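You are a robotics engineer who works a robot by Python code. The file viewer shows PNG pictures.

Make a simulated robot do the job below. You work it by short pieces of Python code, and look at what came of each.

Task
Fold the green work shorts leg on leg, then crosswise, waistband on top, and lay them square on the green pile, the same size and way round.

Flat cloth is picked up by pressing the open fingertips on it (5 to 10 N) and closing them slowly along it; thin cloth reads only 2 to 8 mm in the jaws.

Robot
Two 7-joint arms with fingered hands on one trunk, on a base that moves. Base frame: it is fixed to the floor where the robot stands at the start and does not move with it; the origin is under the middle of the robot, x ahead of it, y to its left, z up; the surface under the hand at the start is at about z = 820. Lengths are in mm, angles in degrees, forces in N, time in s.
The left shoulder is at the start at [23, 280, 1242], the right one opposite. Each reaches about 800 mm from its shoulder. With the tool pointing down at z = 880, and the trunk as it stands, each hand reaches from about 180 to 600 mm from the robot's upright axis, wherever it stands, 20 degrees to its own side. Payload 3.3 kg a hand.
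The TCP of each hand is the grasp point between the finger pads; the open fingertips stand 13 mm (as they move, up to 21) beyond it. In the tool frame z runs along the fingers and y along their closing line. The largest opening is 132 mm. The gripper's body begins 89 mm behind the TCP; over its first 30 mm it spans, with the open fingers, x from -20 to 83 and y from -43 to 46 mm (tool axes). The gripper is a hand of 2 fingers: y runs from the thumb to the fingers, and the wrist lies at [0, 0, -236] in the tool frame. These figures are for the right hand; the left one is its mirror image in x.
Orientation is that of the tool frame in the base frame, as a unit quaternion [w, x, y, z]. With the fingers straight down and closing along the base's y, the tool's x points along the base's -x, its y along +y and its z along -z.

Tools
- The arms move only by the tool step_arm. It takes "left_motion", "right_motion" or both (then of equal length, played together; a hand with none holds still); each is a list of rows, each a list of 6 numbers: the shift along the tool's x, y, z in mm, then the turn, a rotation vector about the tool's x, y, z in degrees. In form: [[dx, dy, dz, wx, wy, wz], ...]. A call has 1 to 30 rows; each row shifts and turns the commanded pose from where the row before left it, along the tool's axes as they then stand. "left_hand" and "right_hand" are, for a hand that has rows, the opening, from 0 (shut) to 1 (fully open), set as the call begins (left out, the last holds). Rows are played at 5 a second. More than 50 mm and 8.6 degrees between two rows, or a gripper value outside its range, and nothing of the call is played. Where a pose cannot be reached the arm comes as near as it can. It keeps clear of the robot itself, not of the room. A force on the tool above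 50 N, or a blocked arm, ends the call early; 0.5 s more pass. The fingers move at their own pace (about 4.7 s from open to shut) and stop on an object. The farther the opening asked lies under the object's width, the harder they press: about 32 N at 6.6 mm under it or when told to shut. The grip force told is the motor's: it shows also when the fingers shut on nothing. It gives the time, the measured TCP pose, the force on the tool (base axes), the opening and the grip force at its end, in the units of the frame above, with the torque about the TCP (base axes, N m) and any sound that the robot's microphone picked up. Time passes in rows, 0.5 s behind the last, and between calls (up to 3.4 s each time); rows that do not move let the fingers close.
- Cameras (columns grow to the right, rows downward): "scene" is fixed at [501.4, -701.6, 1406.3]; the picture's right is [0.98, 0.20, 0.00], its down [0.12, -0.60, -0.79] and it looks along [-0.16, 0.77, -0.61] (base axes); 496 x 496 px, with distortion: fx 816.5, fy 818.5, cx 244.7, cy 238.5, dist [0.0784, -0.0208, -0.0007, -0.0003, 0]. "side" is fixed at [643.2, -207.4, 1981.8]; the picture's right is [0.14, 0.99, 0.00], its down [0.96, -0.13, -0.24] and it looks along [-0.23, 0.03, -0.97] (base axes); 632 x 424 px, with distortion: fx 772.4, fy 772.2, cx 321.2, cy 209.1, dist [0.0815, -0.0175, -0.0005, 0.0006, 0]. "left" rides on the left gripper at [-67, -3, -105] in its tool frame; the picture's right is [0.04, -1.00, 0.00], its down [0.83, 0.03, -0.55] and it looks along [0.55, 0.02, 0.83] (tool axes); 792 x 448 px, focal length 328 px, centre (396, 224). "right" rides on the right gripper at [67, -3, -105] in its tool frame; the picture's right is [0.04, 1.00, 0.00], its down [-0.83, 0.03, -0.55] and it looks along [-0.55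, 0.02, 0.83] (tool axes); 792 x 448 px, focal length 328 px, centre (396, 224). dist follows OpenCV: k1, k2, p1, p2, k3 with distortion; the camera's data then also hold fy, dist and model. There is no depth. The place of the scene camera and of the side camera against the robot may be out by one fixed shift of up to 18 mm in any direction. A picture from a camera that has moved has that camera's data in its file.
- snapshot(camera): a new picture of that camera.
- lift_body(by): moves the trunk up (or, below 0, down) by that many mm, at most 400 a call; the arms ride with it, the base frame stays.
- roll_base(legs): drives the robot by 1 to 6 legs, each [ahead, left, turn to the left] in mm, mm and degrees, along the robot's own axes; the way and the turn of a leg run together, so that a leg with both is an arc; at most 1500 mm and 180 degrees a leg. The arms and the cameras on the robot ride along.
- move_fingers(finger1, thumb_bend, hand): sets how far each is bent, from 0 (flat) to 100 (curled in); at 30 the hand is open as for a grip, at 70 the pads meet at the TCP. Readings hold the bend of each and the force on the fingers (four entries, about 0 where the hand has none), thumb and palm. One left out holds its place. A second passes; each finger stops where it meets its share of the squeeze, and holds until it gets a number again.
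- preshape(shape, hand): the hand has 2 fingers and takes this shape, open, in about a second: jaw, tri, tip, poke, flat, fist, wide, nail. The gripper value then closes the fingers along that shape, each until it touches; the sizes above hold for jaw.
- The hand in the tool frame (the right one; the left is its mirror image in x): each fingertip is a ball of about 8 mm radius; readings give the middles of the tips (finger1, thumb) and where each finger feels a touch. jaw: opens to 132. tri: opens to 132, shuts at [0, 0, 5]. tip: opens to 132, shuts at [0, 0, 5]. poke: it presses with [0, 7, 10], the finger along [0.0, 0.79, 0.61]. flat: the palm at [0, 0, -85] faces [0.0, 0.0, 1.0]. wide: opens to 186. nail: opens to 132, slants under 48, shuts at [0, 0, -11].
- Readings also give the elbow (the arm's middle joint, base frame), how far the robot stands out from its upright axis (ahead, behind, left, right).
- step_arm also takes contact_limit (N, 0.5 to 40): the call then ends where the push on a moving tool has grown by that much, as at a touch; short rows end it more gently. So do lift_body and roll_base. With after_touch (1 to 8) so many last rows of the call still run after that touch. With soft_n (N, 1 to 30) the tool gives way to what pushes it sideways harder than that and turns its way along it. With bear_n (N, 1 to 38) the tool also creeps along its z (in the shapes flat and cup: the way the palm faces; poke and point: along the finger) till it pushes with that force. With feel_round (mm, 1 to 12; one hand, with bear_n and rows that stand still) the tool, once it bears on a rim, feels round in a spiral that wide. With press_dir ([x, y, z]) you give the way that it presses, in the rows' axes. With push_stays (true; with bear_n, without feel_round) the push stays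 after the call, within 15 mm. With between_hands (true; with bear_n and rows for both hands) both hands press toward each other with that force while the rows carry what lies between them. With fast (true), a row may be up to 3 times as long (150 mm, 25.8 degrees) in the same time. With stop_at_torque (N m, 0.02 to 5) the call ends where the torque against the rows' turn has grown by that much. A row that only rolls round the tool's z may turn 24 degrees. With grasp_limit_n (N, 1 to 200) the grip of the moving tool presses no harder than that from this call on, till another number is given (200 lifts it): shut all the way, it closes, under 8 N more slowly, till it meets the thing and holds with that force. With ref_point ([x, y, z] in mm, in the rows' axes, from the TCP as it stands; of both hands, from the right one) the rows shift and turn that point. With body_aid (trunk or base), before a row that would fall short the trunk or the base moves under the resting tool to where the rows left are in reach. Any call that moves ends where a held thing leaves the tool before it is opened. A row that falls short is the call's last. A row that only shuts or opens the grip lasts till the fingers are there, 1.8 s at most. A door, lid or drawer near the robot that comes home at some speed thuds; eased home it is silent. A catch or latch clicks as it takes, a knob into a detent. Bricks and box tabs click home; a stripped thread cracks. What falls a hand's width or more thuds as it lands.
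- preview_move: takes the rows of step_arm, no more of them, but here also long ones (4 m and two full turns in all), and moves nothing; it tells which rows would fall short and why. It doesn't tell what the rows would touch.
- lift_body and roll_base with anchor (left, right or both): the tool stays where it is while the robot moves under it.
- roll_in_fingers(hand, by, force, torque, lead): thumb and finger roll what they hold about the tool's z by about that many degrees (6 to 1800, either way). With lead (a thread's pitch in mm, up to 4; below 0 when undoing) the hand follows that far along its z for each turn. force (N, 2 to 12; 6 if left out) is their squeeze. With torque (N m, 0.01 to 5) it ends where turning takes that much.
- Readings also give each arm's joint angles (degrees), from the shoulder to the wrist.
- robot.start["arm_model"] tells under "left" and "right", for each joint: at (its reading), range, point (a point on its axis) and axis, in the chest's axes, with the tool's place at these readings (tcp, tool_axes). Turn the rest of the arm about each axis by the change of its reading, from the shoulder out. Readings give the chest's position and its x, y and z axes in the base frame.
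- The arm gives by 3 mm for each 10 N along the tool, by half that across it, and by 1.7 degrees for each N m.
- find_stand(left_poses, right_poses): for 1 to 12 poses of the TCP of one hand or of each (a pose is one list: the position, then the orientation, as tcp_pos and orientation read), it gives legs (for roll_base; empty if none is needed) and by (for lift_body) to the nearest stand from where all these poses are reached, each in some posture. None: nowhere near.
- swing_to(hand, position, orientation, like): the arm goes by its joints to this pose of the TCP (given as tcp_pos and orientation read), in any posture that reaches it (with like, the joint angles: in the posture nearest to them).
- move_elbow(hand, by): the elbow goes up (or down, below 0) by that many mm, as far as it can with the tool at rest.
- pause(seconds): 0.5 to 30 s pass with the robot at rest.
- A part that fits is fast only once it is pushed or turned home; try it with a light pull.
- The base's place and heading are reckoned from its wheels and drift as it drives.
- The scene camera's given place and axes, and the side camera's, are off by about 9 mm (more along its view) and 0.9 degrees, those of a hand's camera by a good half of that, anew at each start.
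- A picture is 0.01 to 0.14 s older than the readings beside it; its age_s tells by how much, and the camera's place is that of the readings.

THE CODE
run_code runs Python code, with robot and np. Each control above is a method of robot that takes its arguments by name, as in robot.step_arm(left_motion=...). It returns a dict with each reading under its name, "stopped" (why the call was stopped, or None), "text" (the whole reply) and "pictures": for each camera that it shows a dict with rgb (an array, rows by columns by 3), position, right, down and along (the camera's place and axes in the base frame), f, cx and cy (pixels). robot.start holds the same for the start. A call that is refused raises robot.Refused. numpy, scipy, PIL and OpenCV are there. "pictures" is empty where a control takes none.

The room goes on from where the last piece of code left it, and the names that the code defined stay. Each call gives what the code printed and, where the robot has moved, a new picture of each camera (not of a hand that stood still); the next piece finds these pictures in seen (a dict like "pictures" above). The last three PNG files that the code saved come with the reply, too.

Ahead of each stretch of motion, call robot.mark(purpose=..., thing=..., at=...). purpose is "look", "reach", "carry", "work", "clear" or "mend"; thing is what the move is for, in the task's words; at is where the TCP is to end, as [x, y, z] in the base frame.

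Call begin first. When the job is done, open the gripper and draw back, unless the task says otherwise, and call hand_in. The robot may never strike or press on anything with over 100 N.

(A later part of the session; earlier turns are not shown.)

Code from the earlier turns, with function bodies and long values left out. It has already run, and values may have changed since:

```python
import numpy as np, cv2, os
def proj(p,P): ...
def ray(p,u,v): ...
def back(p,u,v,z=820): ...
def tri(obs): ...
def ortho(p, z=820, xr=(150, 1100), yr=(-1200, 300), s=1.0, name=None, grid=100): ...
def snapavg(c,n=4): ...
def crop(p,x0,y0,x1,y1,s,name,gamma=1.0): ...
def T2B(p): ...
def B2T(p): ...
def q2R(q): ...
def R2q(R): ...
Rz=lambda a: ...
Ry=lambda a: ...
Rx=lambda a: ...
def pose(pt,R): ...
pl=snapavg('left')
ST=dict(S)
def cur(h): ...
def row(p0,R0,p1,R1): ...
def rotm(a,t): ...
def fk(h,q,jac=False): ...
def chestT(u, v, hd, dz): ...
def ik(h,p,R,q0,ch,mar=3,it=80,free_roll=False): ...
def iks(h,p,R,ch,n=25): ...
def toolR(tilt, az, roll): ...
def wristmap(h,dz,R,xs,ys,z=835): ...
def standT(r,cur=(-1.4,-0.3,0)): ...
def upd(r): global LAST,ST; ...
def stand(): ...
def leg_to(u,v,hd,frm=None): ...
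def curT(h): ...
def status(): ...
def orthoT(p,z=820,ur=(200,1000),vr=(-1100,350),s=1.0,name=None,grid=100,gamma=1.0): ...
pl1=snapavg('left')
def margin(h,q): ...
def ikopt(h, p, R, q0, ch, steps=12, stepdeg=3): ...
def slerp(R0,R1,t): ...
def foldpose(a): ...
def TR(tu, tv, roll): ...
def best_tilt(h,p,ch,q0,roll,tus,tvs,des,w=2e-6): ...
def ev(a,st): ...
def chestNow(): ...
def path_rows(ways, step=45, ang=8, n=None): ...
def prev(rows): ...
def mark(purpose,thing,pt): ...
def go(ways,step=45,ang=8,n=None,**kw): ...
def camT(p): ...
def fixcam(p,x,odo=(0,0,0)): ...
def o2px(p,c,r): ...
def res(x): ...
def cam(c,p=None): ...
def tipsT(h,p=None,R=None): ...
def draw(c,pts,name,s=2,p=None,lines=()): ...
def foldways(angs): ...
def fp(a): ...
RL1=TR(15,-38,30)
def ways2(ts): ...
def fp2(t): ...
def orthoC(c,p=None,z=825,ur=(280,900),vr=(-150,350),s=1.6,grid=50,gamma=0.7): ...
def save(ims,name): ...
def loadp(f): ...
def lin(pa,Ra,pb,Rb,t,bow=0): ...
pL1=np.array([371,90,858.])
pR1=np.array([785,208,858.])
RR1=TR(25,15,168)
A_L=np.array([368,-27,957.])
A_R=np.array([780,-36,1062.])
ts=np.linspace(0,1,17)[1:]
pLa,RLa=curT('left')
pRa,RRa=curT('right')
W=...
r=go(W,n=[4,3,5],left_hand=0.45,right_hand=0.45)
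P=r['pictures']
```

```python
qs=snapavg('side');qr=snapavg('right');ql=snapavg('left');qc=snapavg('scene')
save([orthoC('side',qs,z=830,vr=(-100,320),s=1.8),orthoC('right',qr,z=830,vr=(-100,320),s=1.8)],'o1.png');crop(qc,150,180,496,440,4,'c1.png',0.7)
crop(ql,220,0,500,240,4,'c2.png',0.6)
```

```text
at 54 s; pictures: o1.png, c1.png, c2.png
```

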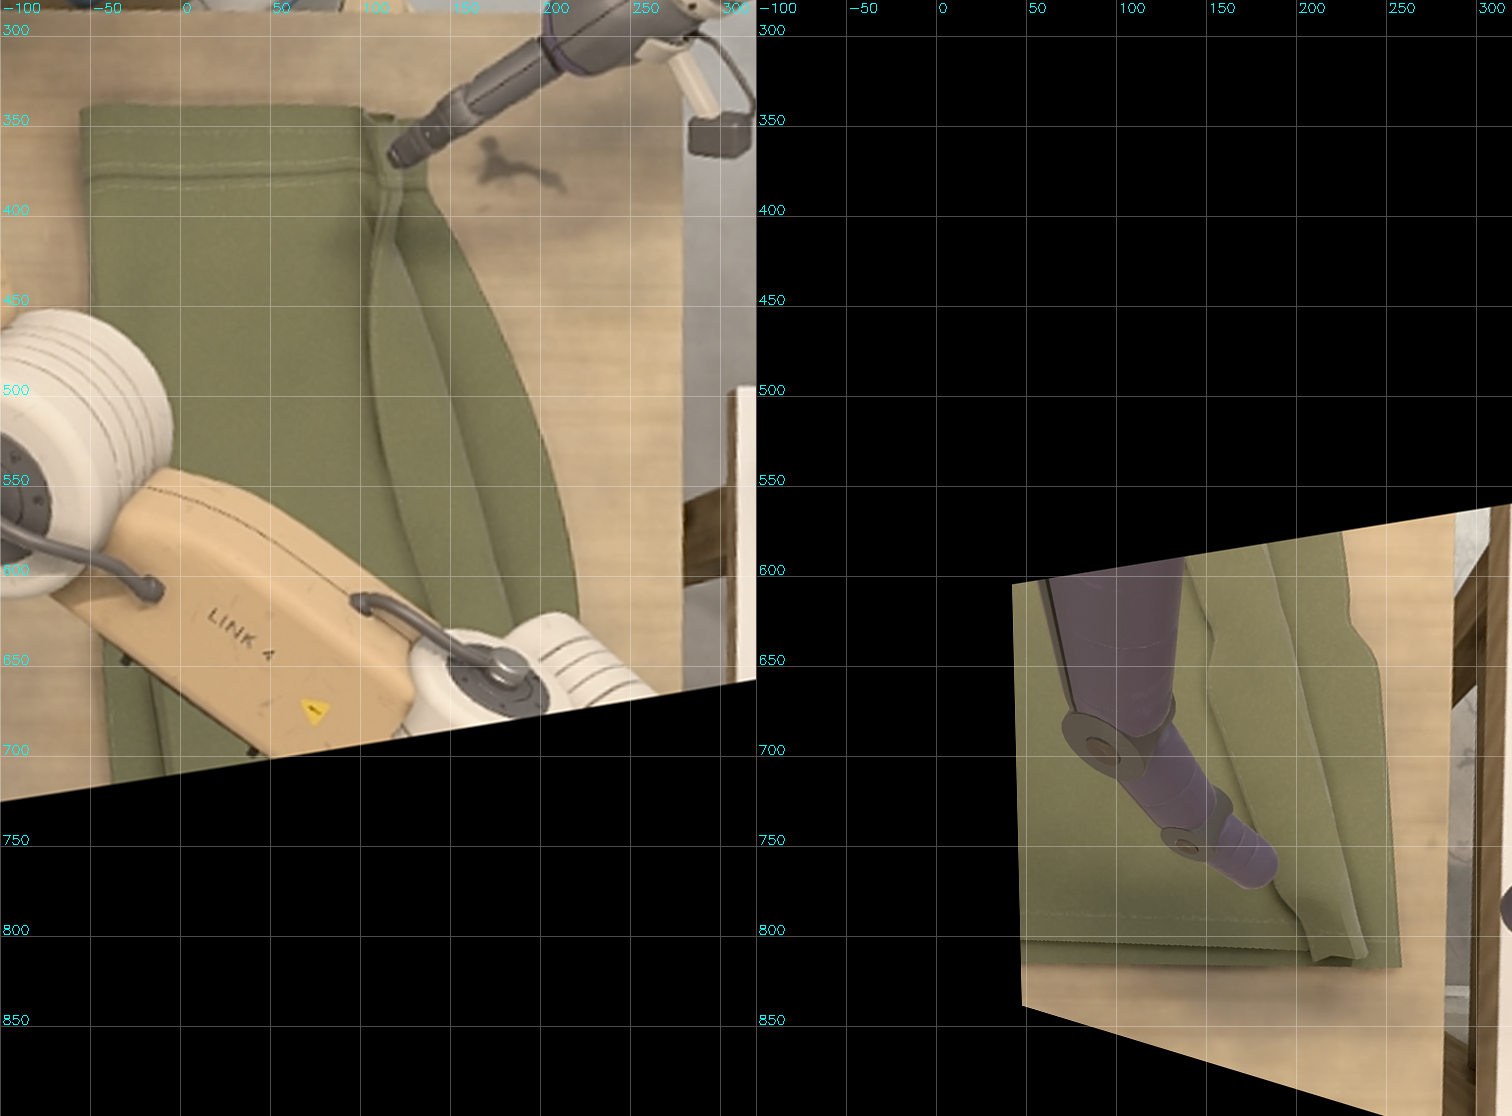

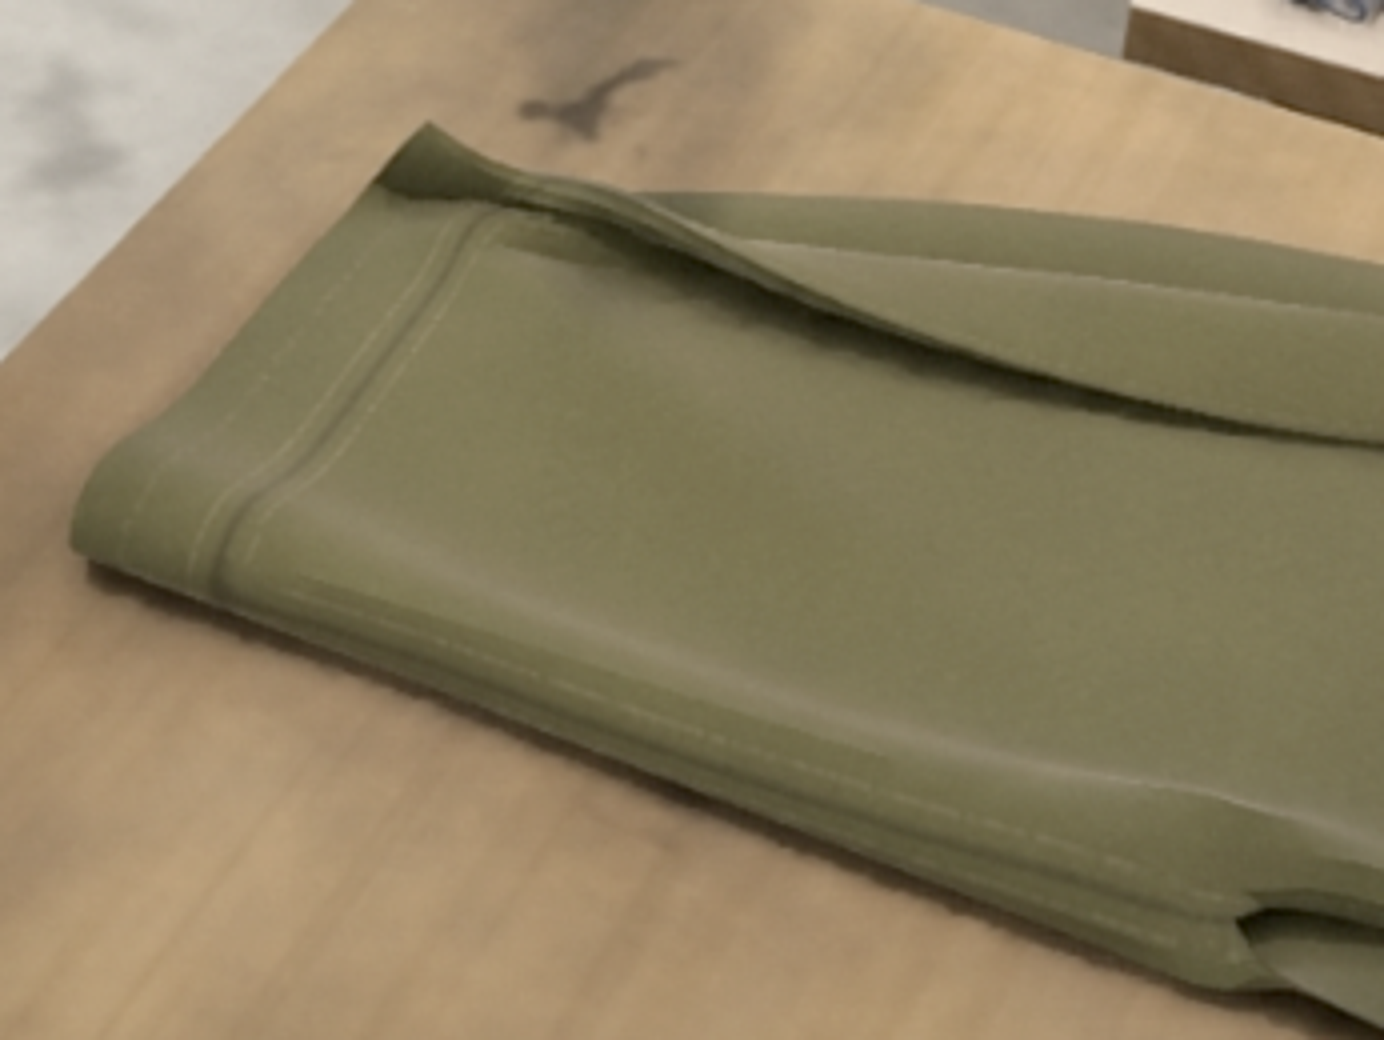

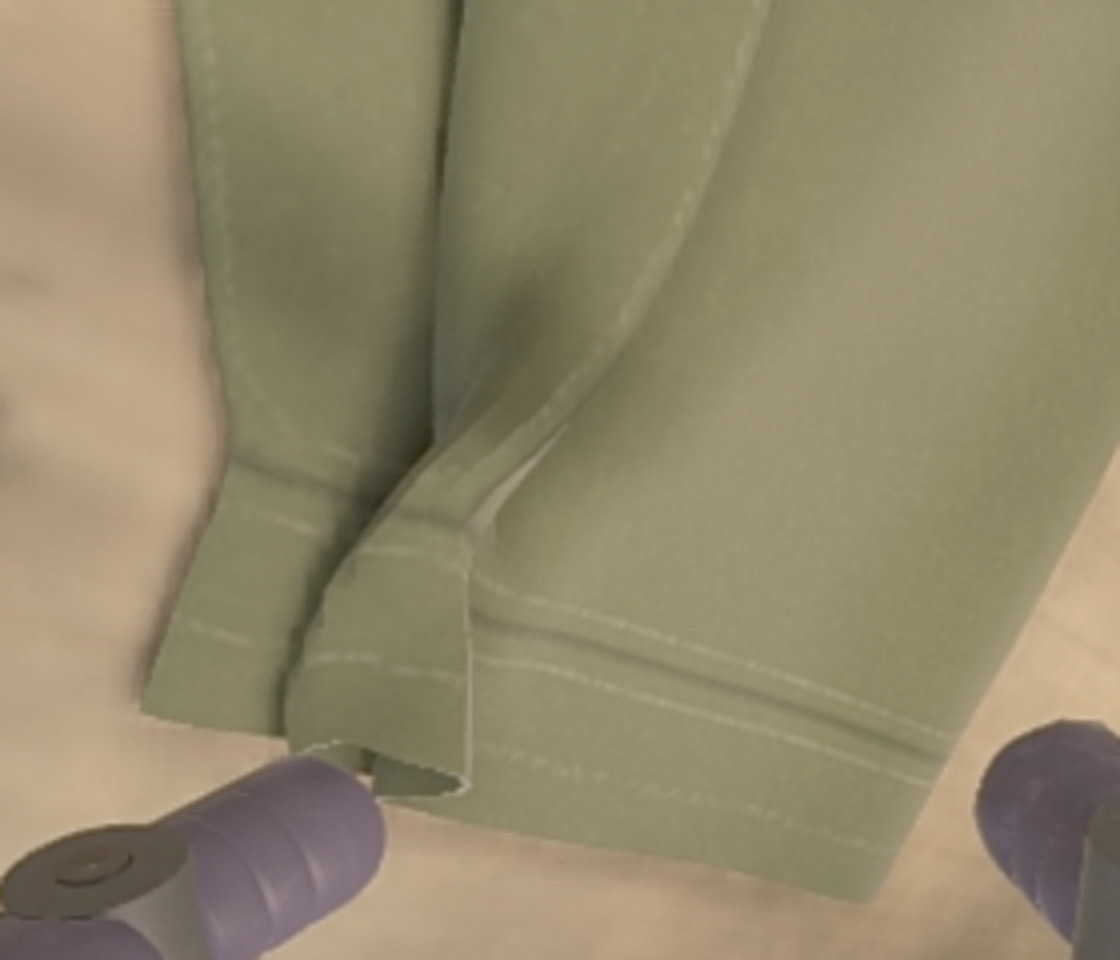

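```python
cs=tuple(ST['robot x, y, heading'])
for pt,tl in[((520,170,845),0),((580,190,845),0),((640,205,845),0),((700,220,845),0),((760,235,845),0),((815,248,845),30)]:
    r=robot.find_stand(left_poses=[pose(pt,toolR(tl,0,0))]);print(pt,r['legs'],standT(r,cs))
print(ST['left_fingertips'])
tipL=np.array(ST['left_fingertips'][0])
PL=[((362,103,862),(8,-25,10)),((365,106,841),(8,-25,10)),((385,140,841),(10,-22,10)),((420,146,841),(15,-20,12)),((500,168,841),(22,-20,14)),((600,198,841),(28,-20,14)),((700,221,841),(33,-18,12)),((820,250,841),(38,-15,12))]
for st in[(137,-70,-10),(137,-60,-20)]:
    q=np.array(ST['left_joint angles']);ch=chestT(*st,0)
    for tp,o in[(None,None)]+PL:
        if tp is None:p,R=curT('left')
        else:R=TR(*o);p=np.array(tp)-R@tipL
        q,e,a,pts=ikopt('left',p,R,q,ch);print(st,p.round(),round(e),round(margin('left',q).min()),q.round(),(p+R@np.array(ST['left_fingertips'][1])).round())
```

```text
(520, 170, 845) [[0.0, 0.0, -30.0]] (137, -37, 11, 0.0)
(580, 190, 845) [[0.0, -75.0, 0.0], [0.0, 0.0, -30.0]] (186, -93, 11, -100.0)
(640, 205, 845) [[0.0, 0.0, -60.0]] (137, -37, -19, 0.0)
(700, 220, 845) [[0.0, 0.0, -60.0]] (137, -37, -19, -100.0)
(760, 235, 845) [[0.0, 0.0, -90.0]] (137, -37, -49, 0.0)
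(815, 248, 845) [[0.0, 0.0, -60.0]] (137, -37, -19, -100.0)
[[0.3, 37.2, 5.1], [0.6, -37.6, 4.7]]
(137, -70, -10) [369. 147. 928.] 20 1 [   9.  103.  -69.  143.   -1.   -2. -122.] [388. 121. 948.]
(137, -70, -10) [368.  72. 883.] 23 1 [  99.   47. -146.  143.  -18.  -32.  -97.] [375.  37. 895.]
(137, -70, -10) [371.  75. 862.] 13 1 [  93.   48. -146.  143.  -14.  -39. -102.] [378.  40. 874.]
(137, -70, -10) [391. 108. 860.] 10 1 [  96.   56. -146.  143.  -20.  -38. -105.] [397.  73. 871.]
(137, -70, -10) [426. 114. 860.] 3 1 [  98.   53. -146.  143.  -21.  -44.  -99.] [435.  79. 870.]
(137, -70, -10) [507. 137. 861.] 0 10 [  83.   66. -118.  134.  -33.  -38. -107.] [516. 102. 872.]
(137, -70, -10) [606. 167. 862.] 0 28 [  63.   68.  -88.  116.  -36.  -29. -121.] [616. 133. 874.]
(137, -70, -10) [704. 189. 860.] 0 41 [  69.   59.  -91.   95.  -32.  -21. -131.] [713. 154. 872.]
(137, -70, -10) [823. 217. 859.] 0 38 [  77.   42. -106.   58.  -24.   -3. -134.] [832. 182. 869.]
(137, -60, -20) [369. 147. 928.] 26 1 [  62.  115. -133.  143.   -0.    4. -136.] [388. 121. 948.]
(137, -60, -20) [368.  72. 883.] 41 1 [  88.   66. -146.  143.  -11.  -32. -114.] [375.  37. 895.]
(137, -60, -20) [371.  75. 862.] 31 1 [  81.   65. -146.  143.   -2.  -39. -121.] [378.  40. 874.]
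(137, -60, -20) [391. 108. 860.] 28 1 [  86.   74. -146.  143.  -10.  -36. -123.] [397.  73. 871.]
(137, -60, -20) [426. 114. 860.] 24 1 [  89.   72. -146.  143.  -11.  -43. -117.] [435.  79. 870.]
(137, -60, -20) [507. 137. 861.] 0 2 [  75.   80. -118.  142.  -25.  -46. -113.] [516. 102. 872.]
(137, -60, -20) [606. 167. 862.] 0 18 [  55.   82.  -88.  126.  -27.  -34. -121.] [616. 133. 874.]
(137, -60, -20) [704. 189. 860.] 0 37 [  53.   75.  -79.  107.  -29.  -26. -129.] [713. 154. 872.]
(137, -60, -20) [823. 217. 859.] 0 37 [  70.   62.  -96.   76.  -24.  -13. -135.] [832. 182. 869.]
at 54 s; pictures: scene, side
```

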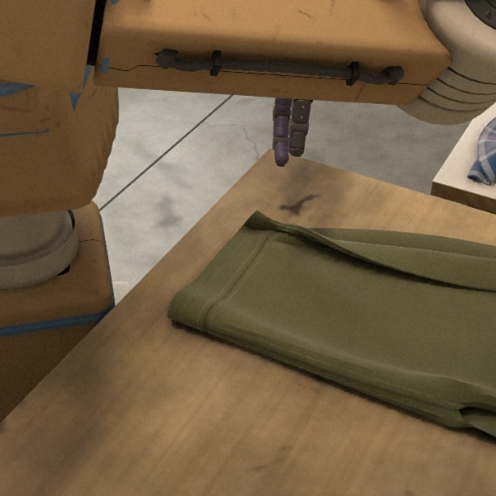

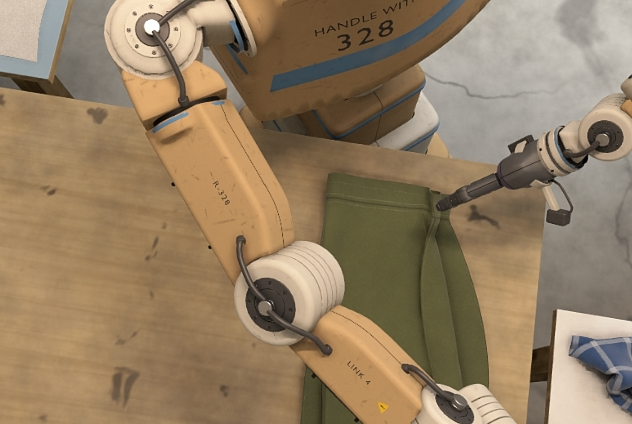

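```python
PL=[((362,103,865),(-8,-22,5)),((365,106,841),(-8,-22,5)),((385,140,841),(-8,-20,5)),((420,146,841),(-2,-20,8)),((500,168,841),(15,-20,12)),((600,198,841),(27,-20,12)),((700,221,841),(36,-17,12)),((815,249,841),(48,-12,10))]
for st in[(137,-37,0),(137,-37,5),(137,-37,10)]:
    q=np.array(ST['left_joint angles']);ch=chestT(*st,0)
    for tp,o in[(None,None)]+PL:
        if tp is None:p,R=curT('left')
        else:R=TR(*o);p=np.array(tp)-R@tipL
        q,e,a,pts=ikopt('left',p,R,q,ch);print(st,p.round(),round(e),round(margin('left',q).min()),q.round(),(p+R@np.array(ST['left_fingertips'][1])).round())
```

```text
(137, -37, 0) [369. 147. 928.] 14 1 [ 105.   72. -146.  143.  -15.  -14. -103.] [388. 121. 948.]
(137, -37, 0) [366.  70. 883.] 0 15 [  91.   31. -113.  129.  -49.   -7.  -85.] [368.  34. 892.]
(137, -37, 0) [369.  73. 859.] 0 19 [  83.   33. -109.  125.  -52.  -10.  -91.] [371.  37. 868.]
(137, -37, 0) [389. 107. 858.] 0 21 [  85.   37. -110.  123.  -54.   -5.  -96.] [391.  70. 866.]
(137, -37, 0) [426. 113. 858.] 0 23 [  86.   39. -109.  121.  -53.   -9.  -96.] [430.  76. 866.]
(137, -37, 0) [506. 136. 860.] 0 26 [  80.   44. -103.  118.  -50.  -24. -102.] [515. 101. 870.]
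(137, -37, 0) [605. 167. 861.] 0 40 [  73.   46.  -95.  104.  -42.  -26. -119.] [613. 132. 873.]
(137, -37, 0) [703. 189. 860.] 0 41 [  74.   39.  -97.   84.  -31.  -23. -131.] [712. 154. 871.]
(137, -37, 0) [816. 215. 857.] 0 36 [  75.   22. -110.   49.  -14.  -12. -136.] [823. 179. 866.]
(137, -37, 5) [369. 147. 928.] 5 1 [ 107.   61. -146.  143.  -12.  -17.  -98.] [388. 121. 948.]
(137, -37, 5) [366.  70. 883.] 0 20 [  92.   25. -114.  124.  -48.   -3.  -88.] [368.  34. 892.]
(137, -37, 5) [369.  73. 859.] 0 24 [  85.   27. -110.  120.  -51.   -5.  -94.] [371.  37. 868.]
(137, -37, 5) [389. 107. 858.] 0 27 [  87.   31. -111.  117.  -53.   -1.  -99.] [391.  70. 866.]
(137, -37, 5) [426. 113. 858.] 0 29 [  88.   32. -111.  115.  -51.   -5.  -99.] [430.  76. 866.]
(137, -37, 5) [506. 136. 860.] 0 32 [  82.   37. -104.  112.  -49.  -20. -104.] [515. 101. 870.]
(137, -37, 5) [605. 167. 861.] 0 43 [  75.   38.  -97.   97.  -41.  -22. -121.] [613. 132. 873.]
(137, -37, 5) [703. 189. 860.] 0 41 [  76.   30. -100.   76.  -31.  -18. -131.] [712. 154. 871.]
(137, -37, 5) [816. 215. 857.] 0 29 [  73.    9. -112.   31.  -15.   -2. -138.] [823. 179. 866.]
(137, -37, 10) [369. 147. 928.] 0 3 [  86.   62. -112.  141.  -32.  -17.  -93.] [388. 121. 948.]
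(137, -37, 10) [366.  70. 883.] 0 26 [  90.   21. -110.  118.  -51.    1.  -93.] [368.  34. 892.]
(137, -37, 10) [369.  73. 859.] 0 30 [  86.   21. -110.  114.  -52.   -1.  -97.] [371.  37. 868.]
(137, -37, 10) [389. 107. 858.] 0 31 [  88.   24. -111.  111.  -53.    3. -102.] [391.  70. 866.]
(137, -37, 10) [426. 113. 858.] 0 32 [  88.   25. -111.  109.  -52.   -1. -102.] [430.  76. 866.]
(137, -37, 10) [506. 136. 860.] 0 35 [  83.   31. -105.  106.  -49.  -16. -107.] [515. 101. 870.]
(137, -37, 10) [605. 167. 861.] 0 44 [  78.   30. -100.   90.  -40.  -18. -122.] [613. 132. 873.]
(137, -37, 10) [703. 189. 860.] 0 40 [  78.   20. -103.   66.  -30.  -13. -132.] [712. 154. 871.]
(137, -37, 10) [816. 215. 857.] 17 1 [  78.   -2. -146.   26.   -4.    5. -106.] [823. 179. 866.]
at 54 s; pictures: none, as the robot has not moved
```

```python
R=TR(-8,-22,5);p=np.array([362,103,885])-R@tipL
W={'left':[(p,R)]};r=prev(path_rows(W,step=30))
if 'every row' in r['text']:
    mark('mend','green work shorts, turn out the folded-back side seam',p)
    go(W,step=30);status()
    r=upd(robot.roll_base(legs=[[0,0,-38]],anchor='left'));status()
```

```text
rows 5 | every row is in reach
left fingertips at the last pose, as now bent (base frame): [[377.0, -5.0, 885.0], [363.0, -75.0, 912.0]]
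t 55.4 stopped None stand [136.9 -36.7  41. ] chest z 1240.6
left [366.9  69.4 903.2] z-axis [-14. -37. -92.] y-axis [ -9.  93. -36.] F [-0.2, 0.3, -0.3] w 59.9 g 0.0 q [94.6, -13.9, -108.5, 81.0, -57.1, 25.5, -118.4]
right [773.6 211.1 934.5] z-axis [ 42.  23. -88.] y-axis [-19. -92. -33.] F [0.4, -0.4, 0.5] w 59.6 g 0.2 q [76.8, 8.1, -53.5, 34.4, -62.1, -48.4, -124.0]
t 61.1 stopped None stand [134.1 -41.    4.1] chest z 1241.1
left [364.6  73.  903.6] z-axis [-14. -37. -92.] y-axis [-10.  93. -36.] F [0.2, -0.1, 0.1] w 59.9 g 0.1 q [91.0, 29.8, -106.1, 128.8, -54.8, -3.0, -84.2]
right [ 794.8 -224.   934.8] z-axis [ 47.  -7. -88.] y-axis [-71. -62. -33.] F [-0.4, -0.5, 0.4] w 59.6 g 0.1 q [76.7, 8.2, -53.6, 34.5, -62.0, -48.3, -124.0]
at 61 s; pictures: scene, right, left, side
```

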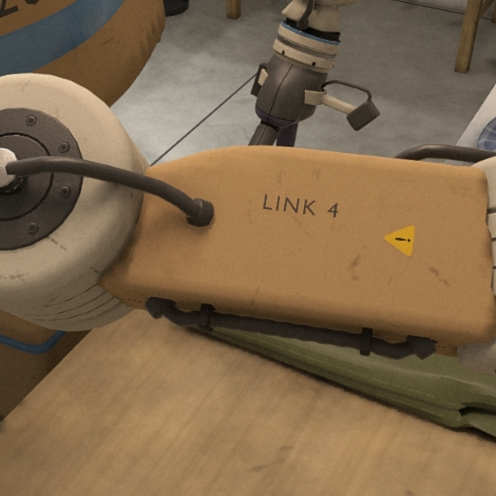

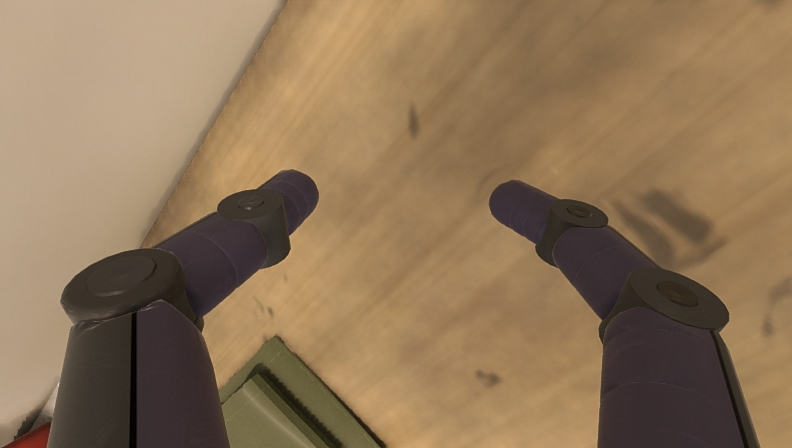

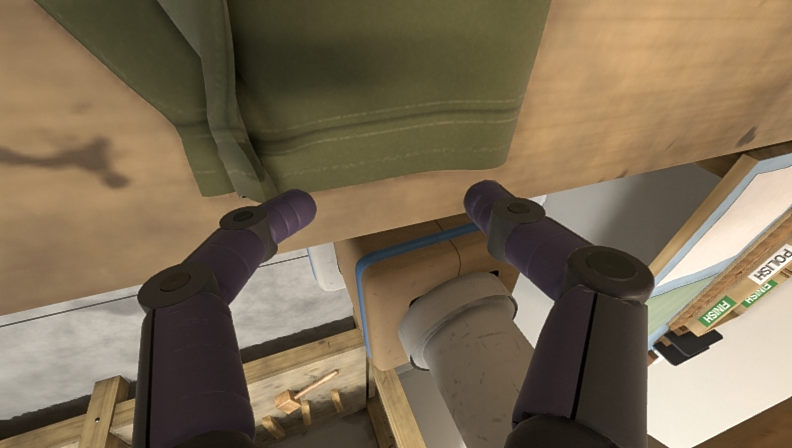

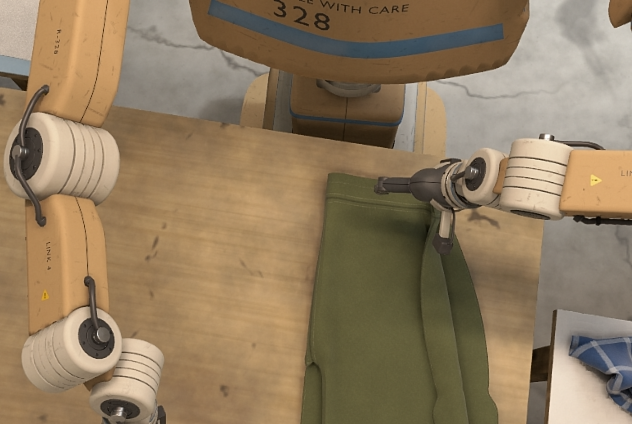

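```python
cl=cam('left');print('knot now',back(cl,115,181,821),'knot first',back(cam('left',pl1),95,169,821),back(cam('left',pl),349,45,821),'side',back(cam('side'),471,207,821))
print('edge',back(cl,0,312,821),back(cl,792,135,821))
cr_=cam('right');print('inner hem low',back(cr_,277,335,824),'top',back(cr_,258,374,835), 'knots',back(cr_,413,120,821),back(cr_,263,306,821))
save([orthoC('side',z=830,vr=(-100,320),s=1.8),orthoC('left',z=830,vr=(-100,320),s=1.8)],'o1.png')
```

```text
knot now [348.6 183.8 821. ] knot first [346.3 182.4 821. ] [345.8 185.1 821. ] side [357.9 170.1 821. ]
edge [279.7 264.2 821. ] [ 286.4 -507.7  821. ]
inner hem low [811.8 -14.9 824. ] top [798.2  22.4 835. ] knots [ 846.9 -236.1  821. ] [840.2 -22.2 821. ]
at 61 s; pictures: o1.png
```

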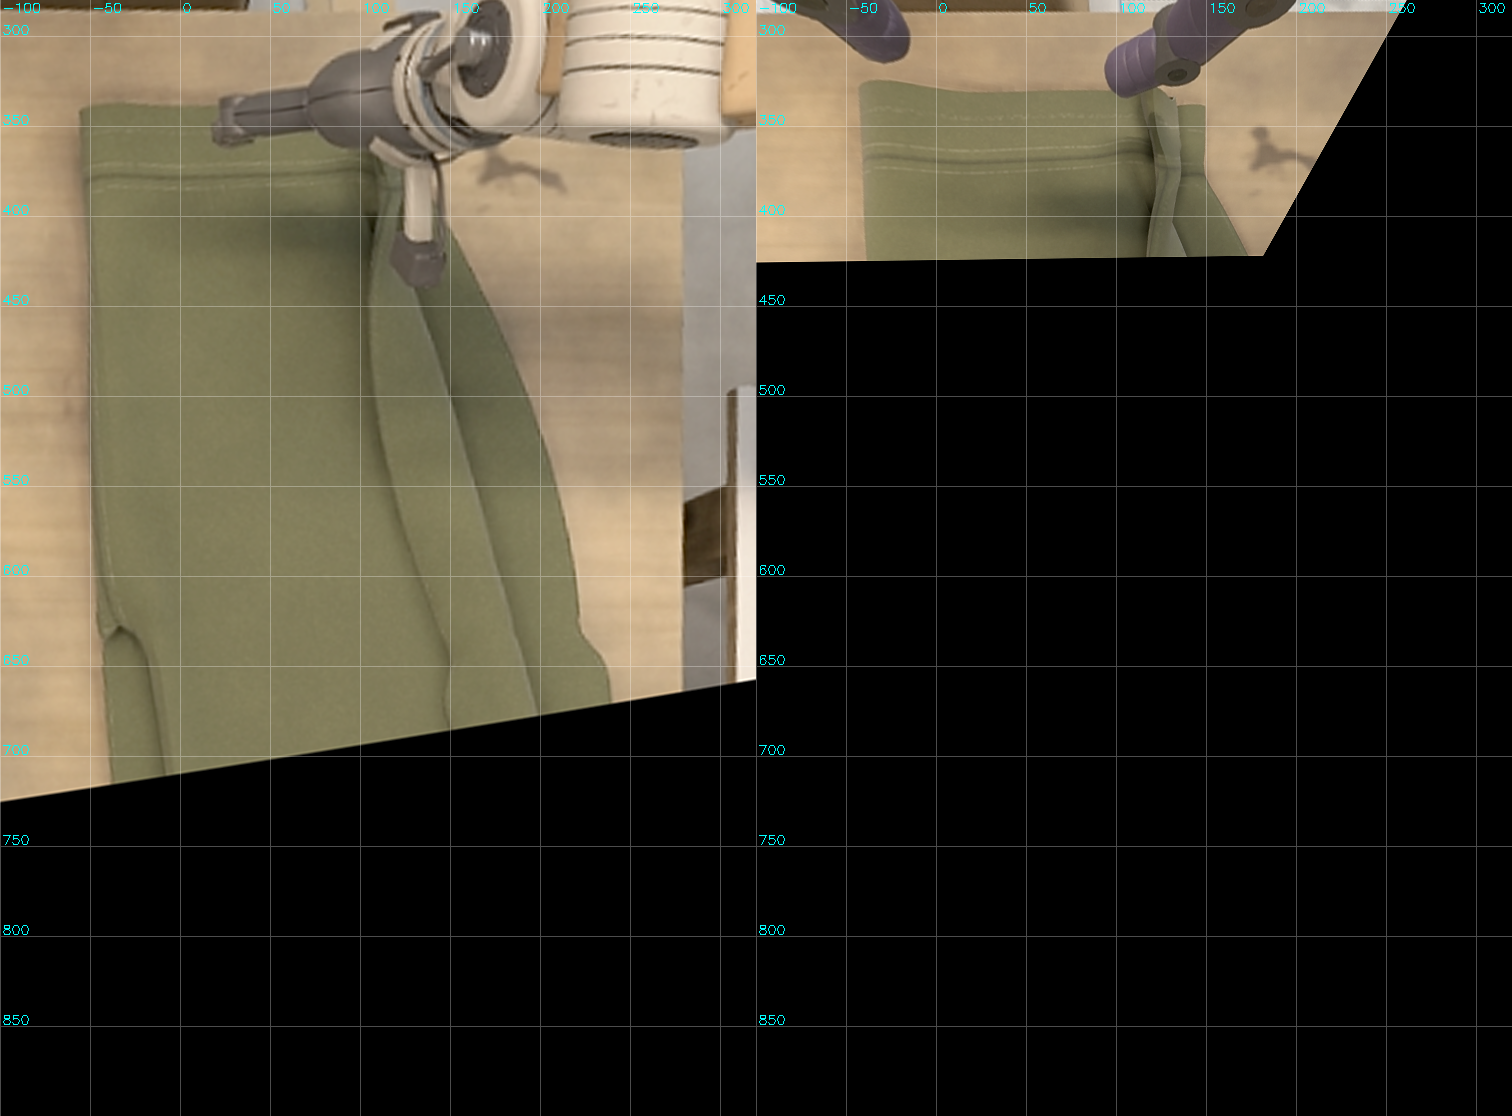

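```python
def tipway(L): return [(np.array(tp,float)-TR(*o)@tipL,TR(*o)) for tp,o in L]
PL=[((372,86,858),(-8,-14,5)),((375,88,841),(-8,-12,5)),((380,120,841),(-8,-12,5)),((392,144,841),(-6,-15,5)),((420,149,841),(0,-17,8)),((491,169,841),(14,-18,12)),((540,184,841),(20,-18,12))]
W={'left':tipway(PL)};r=prev(path_rows(W,step=14))
if 'every row' in r['text']:
    mark('mend','green work shorts, turn out the folded-back side seam',W['left'][-1][0])
    go(W,step=14);status()
```

```text
rows 23 | every row is in reach
left fingertips at the last pose, as now bent (base frame): [[570.0, 21.0, 841.0], [565.0, -49.0, 869.0]]
t 66.3 stopped None stand [134.1 -41.    4.1] chest z 1241.4
left [545.5 152.9 860. ] z-axis [ 34. -29. -89.] y-axis [-20.  91. -37.] F [0.2, 0.2, -0.3] w 59.4 g 0.1 q [86.2, 38.1, -110.9, 110.0, -42.9, -22.1, -105.8]
right [ 794.9 -223.5  934.9] z-axis [ 47.  -7. -88.] y-axis [-71. -62. -33.] F [-0.2, -0.6, 0.3] w 59.6 g 0.0 q [76.6, 8.2, -53.6, 34.5, -62.0, -48.3, -124.0]
at 66 s; pictures: scene, left, side
```

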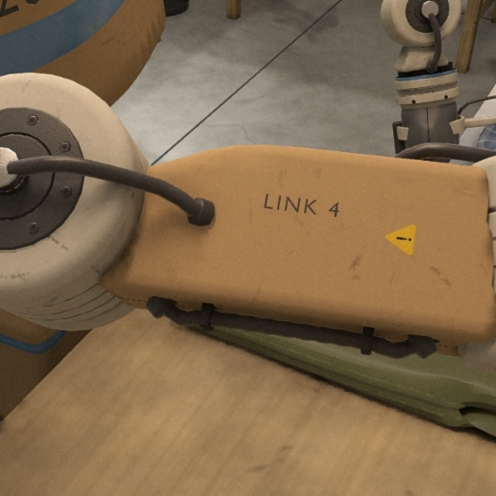

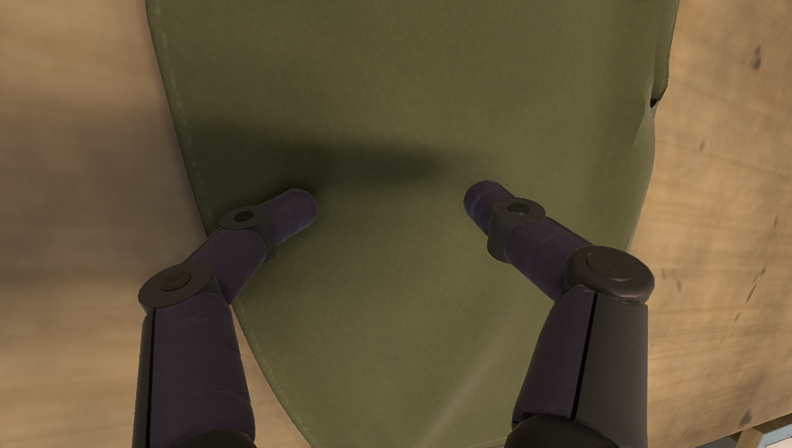

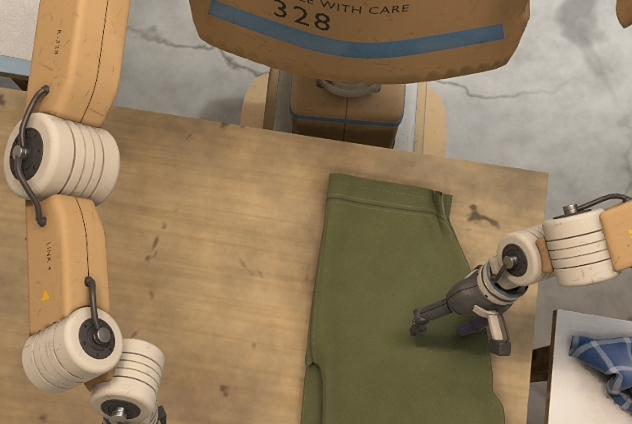

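```python
crop(snapavg('side'),400,170,480,250,10,'c1.png',0.7)
Rw=TR(15,25,90);pw=np.array([600,-120,990.])
q,e,a,pts=ikopt('right',pw,Rw,ST['right_joint angles'],chestNow());print(q,e)
W={'right':[(pw,Rw)]};r=prev(path_rows(W,step=30,ang=7))
if 'every row' in r['text']:
    mark('reach','green work shorts, waistband at the spine',pw)
    go(W,step=30,ang=7,right_hand=0.36);status()
```

```text
[ 95.1  33.1 -92.1 104.1 -61.6  -5.2 -12.2] 0.14284813689743056
rows 8 | every row is in reach
right fingertips at the last pose, as now bent (base frame): [[508.0, -272.0, 975.0], [577.0, -302.0, 994.0]]
t 69.2 stopped None stand [134.1 -41.    4.1] chest z 1240.6
left [545.5 152.3 859.3] z-axis [ 34. -29. -89.] y-axis [-20.  91. -37.] F [-0.1, 0.3, -0.2] w 59.4 g 0.0 q [86.2, 38.0, -110.8, 109.9, -42.9, -22.0, -105.8]
right [ 600.1 -121.6  989.3] z-axis [ 26.  41. -87.] y-axis [-97.  11. -24.] F [-0.5, -0.2, 0.2] w 47.6 g 0.0 q [85.4, 32.3, -76.5, 103.4, -73.2, -10.2, -15.2]
at 69 s; pictures: scene, right, side, c1.png
```

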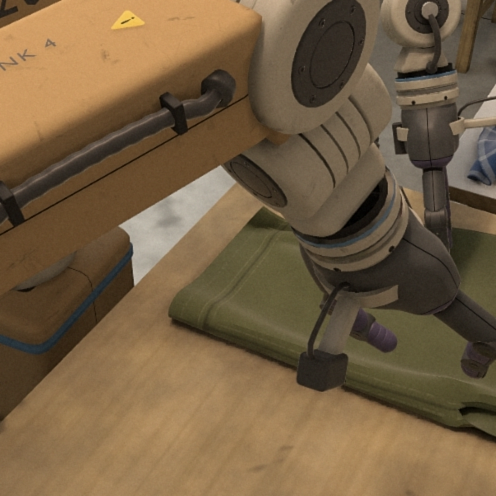

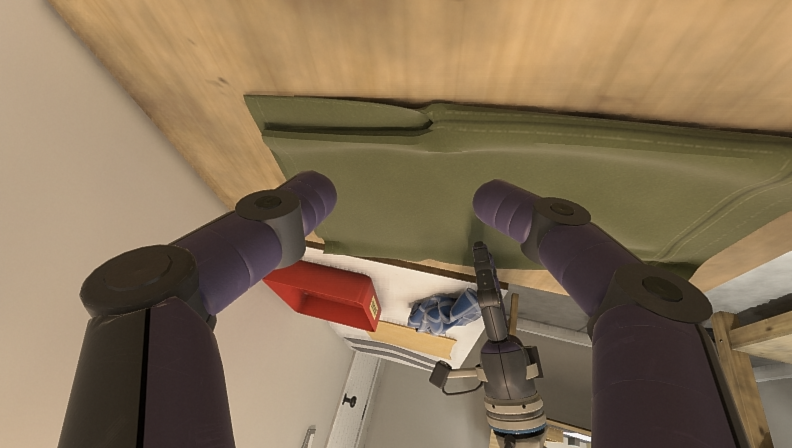

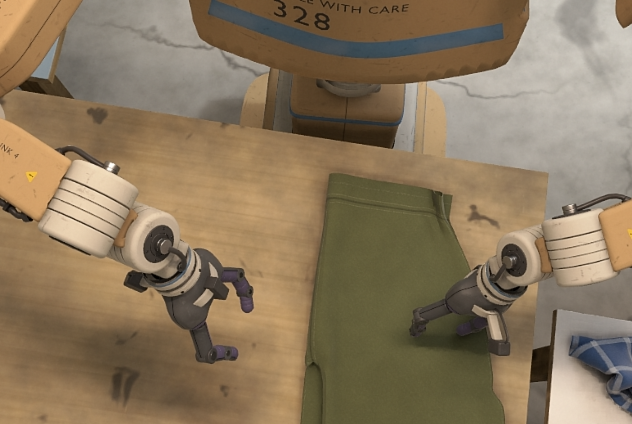

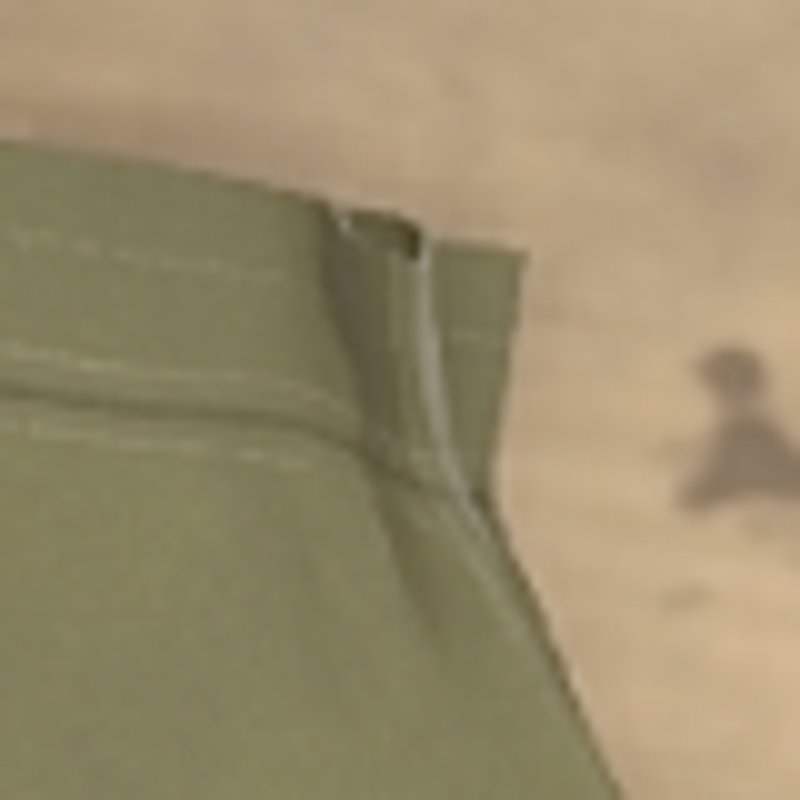

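```python
q=snapavg('right');crop(q,230,80,520,290,5,'c1.png',0.7);crop(q,600,120,792,300,5,'c2.png',0.7)
save([orthoC('right',q,z=828,vr=(-100,340),s=1.8)],'o1.png')
```

```text
at 69 s; pictures: c1.png, c2.png, o1.png
```

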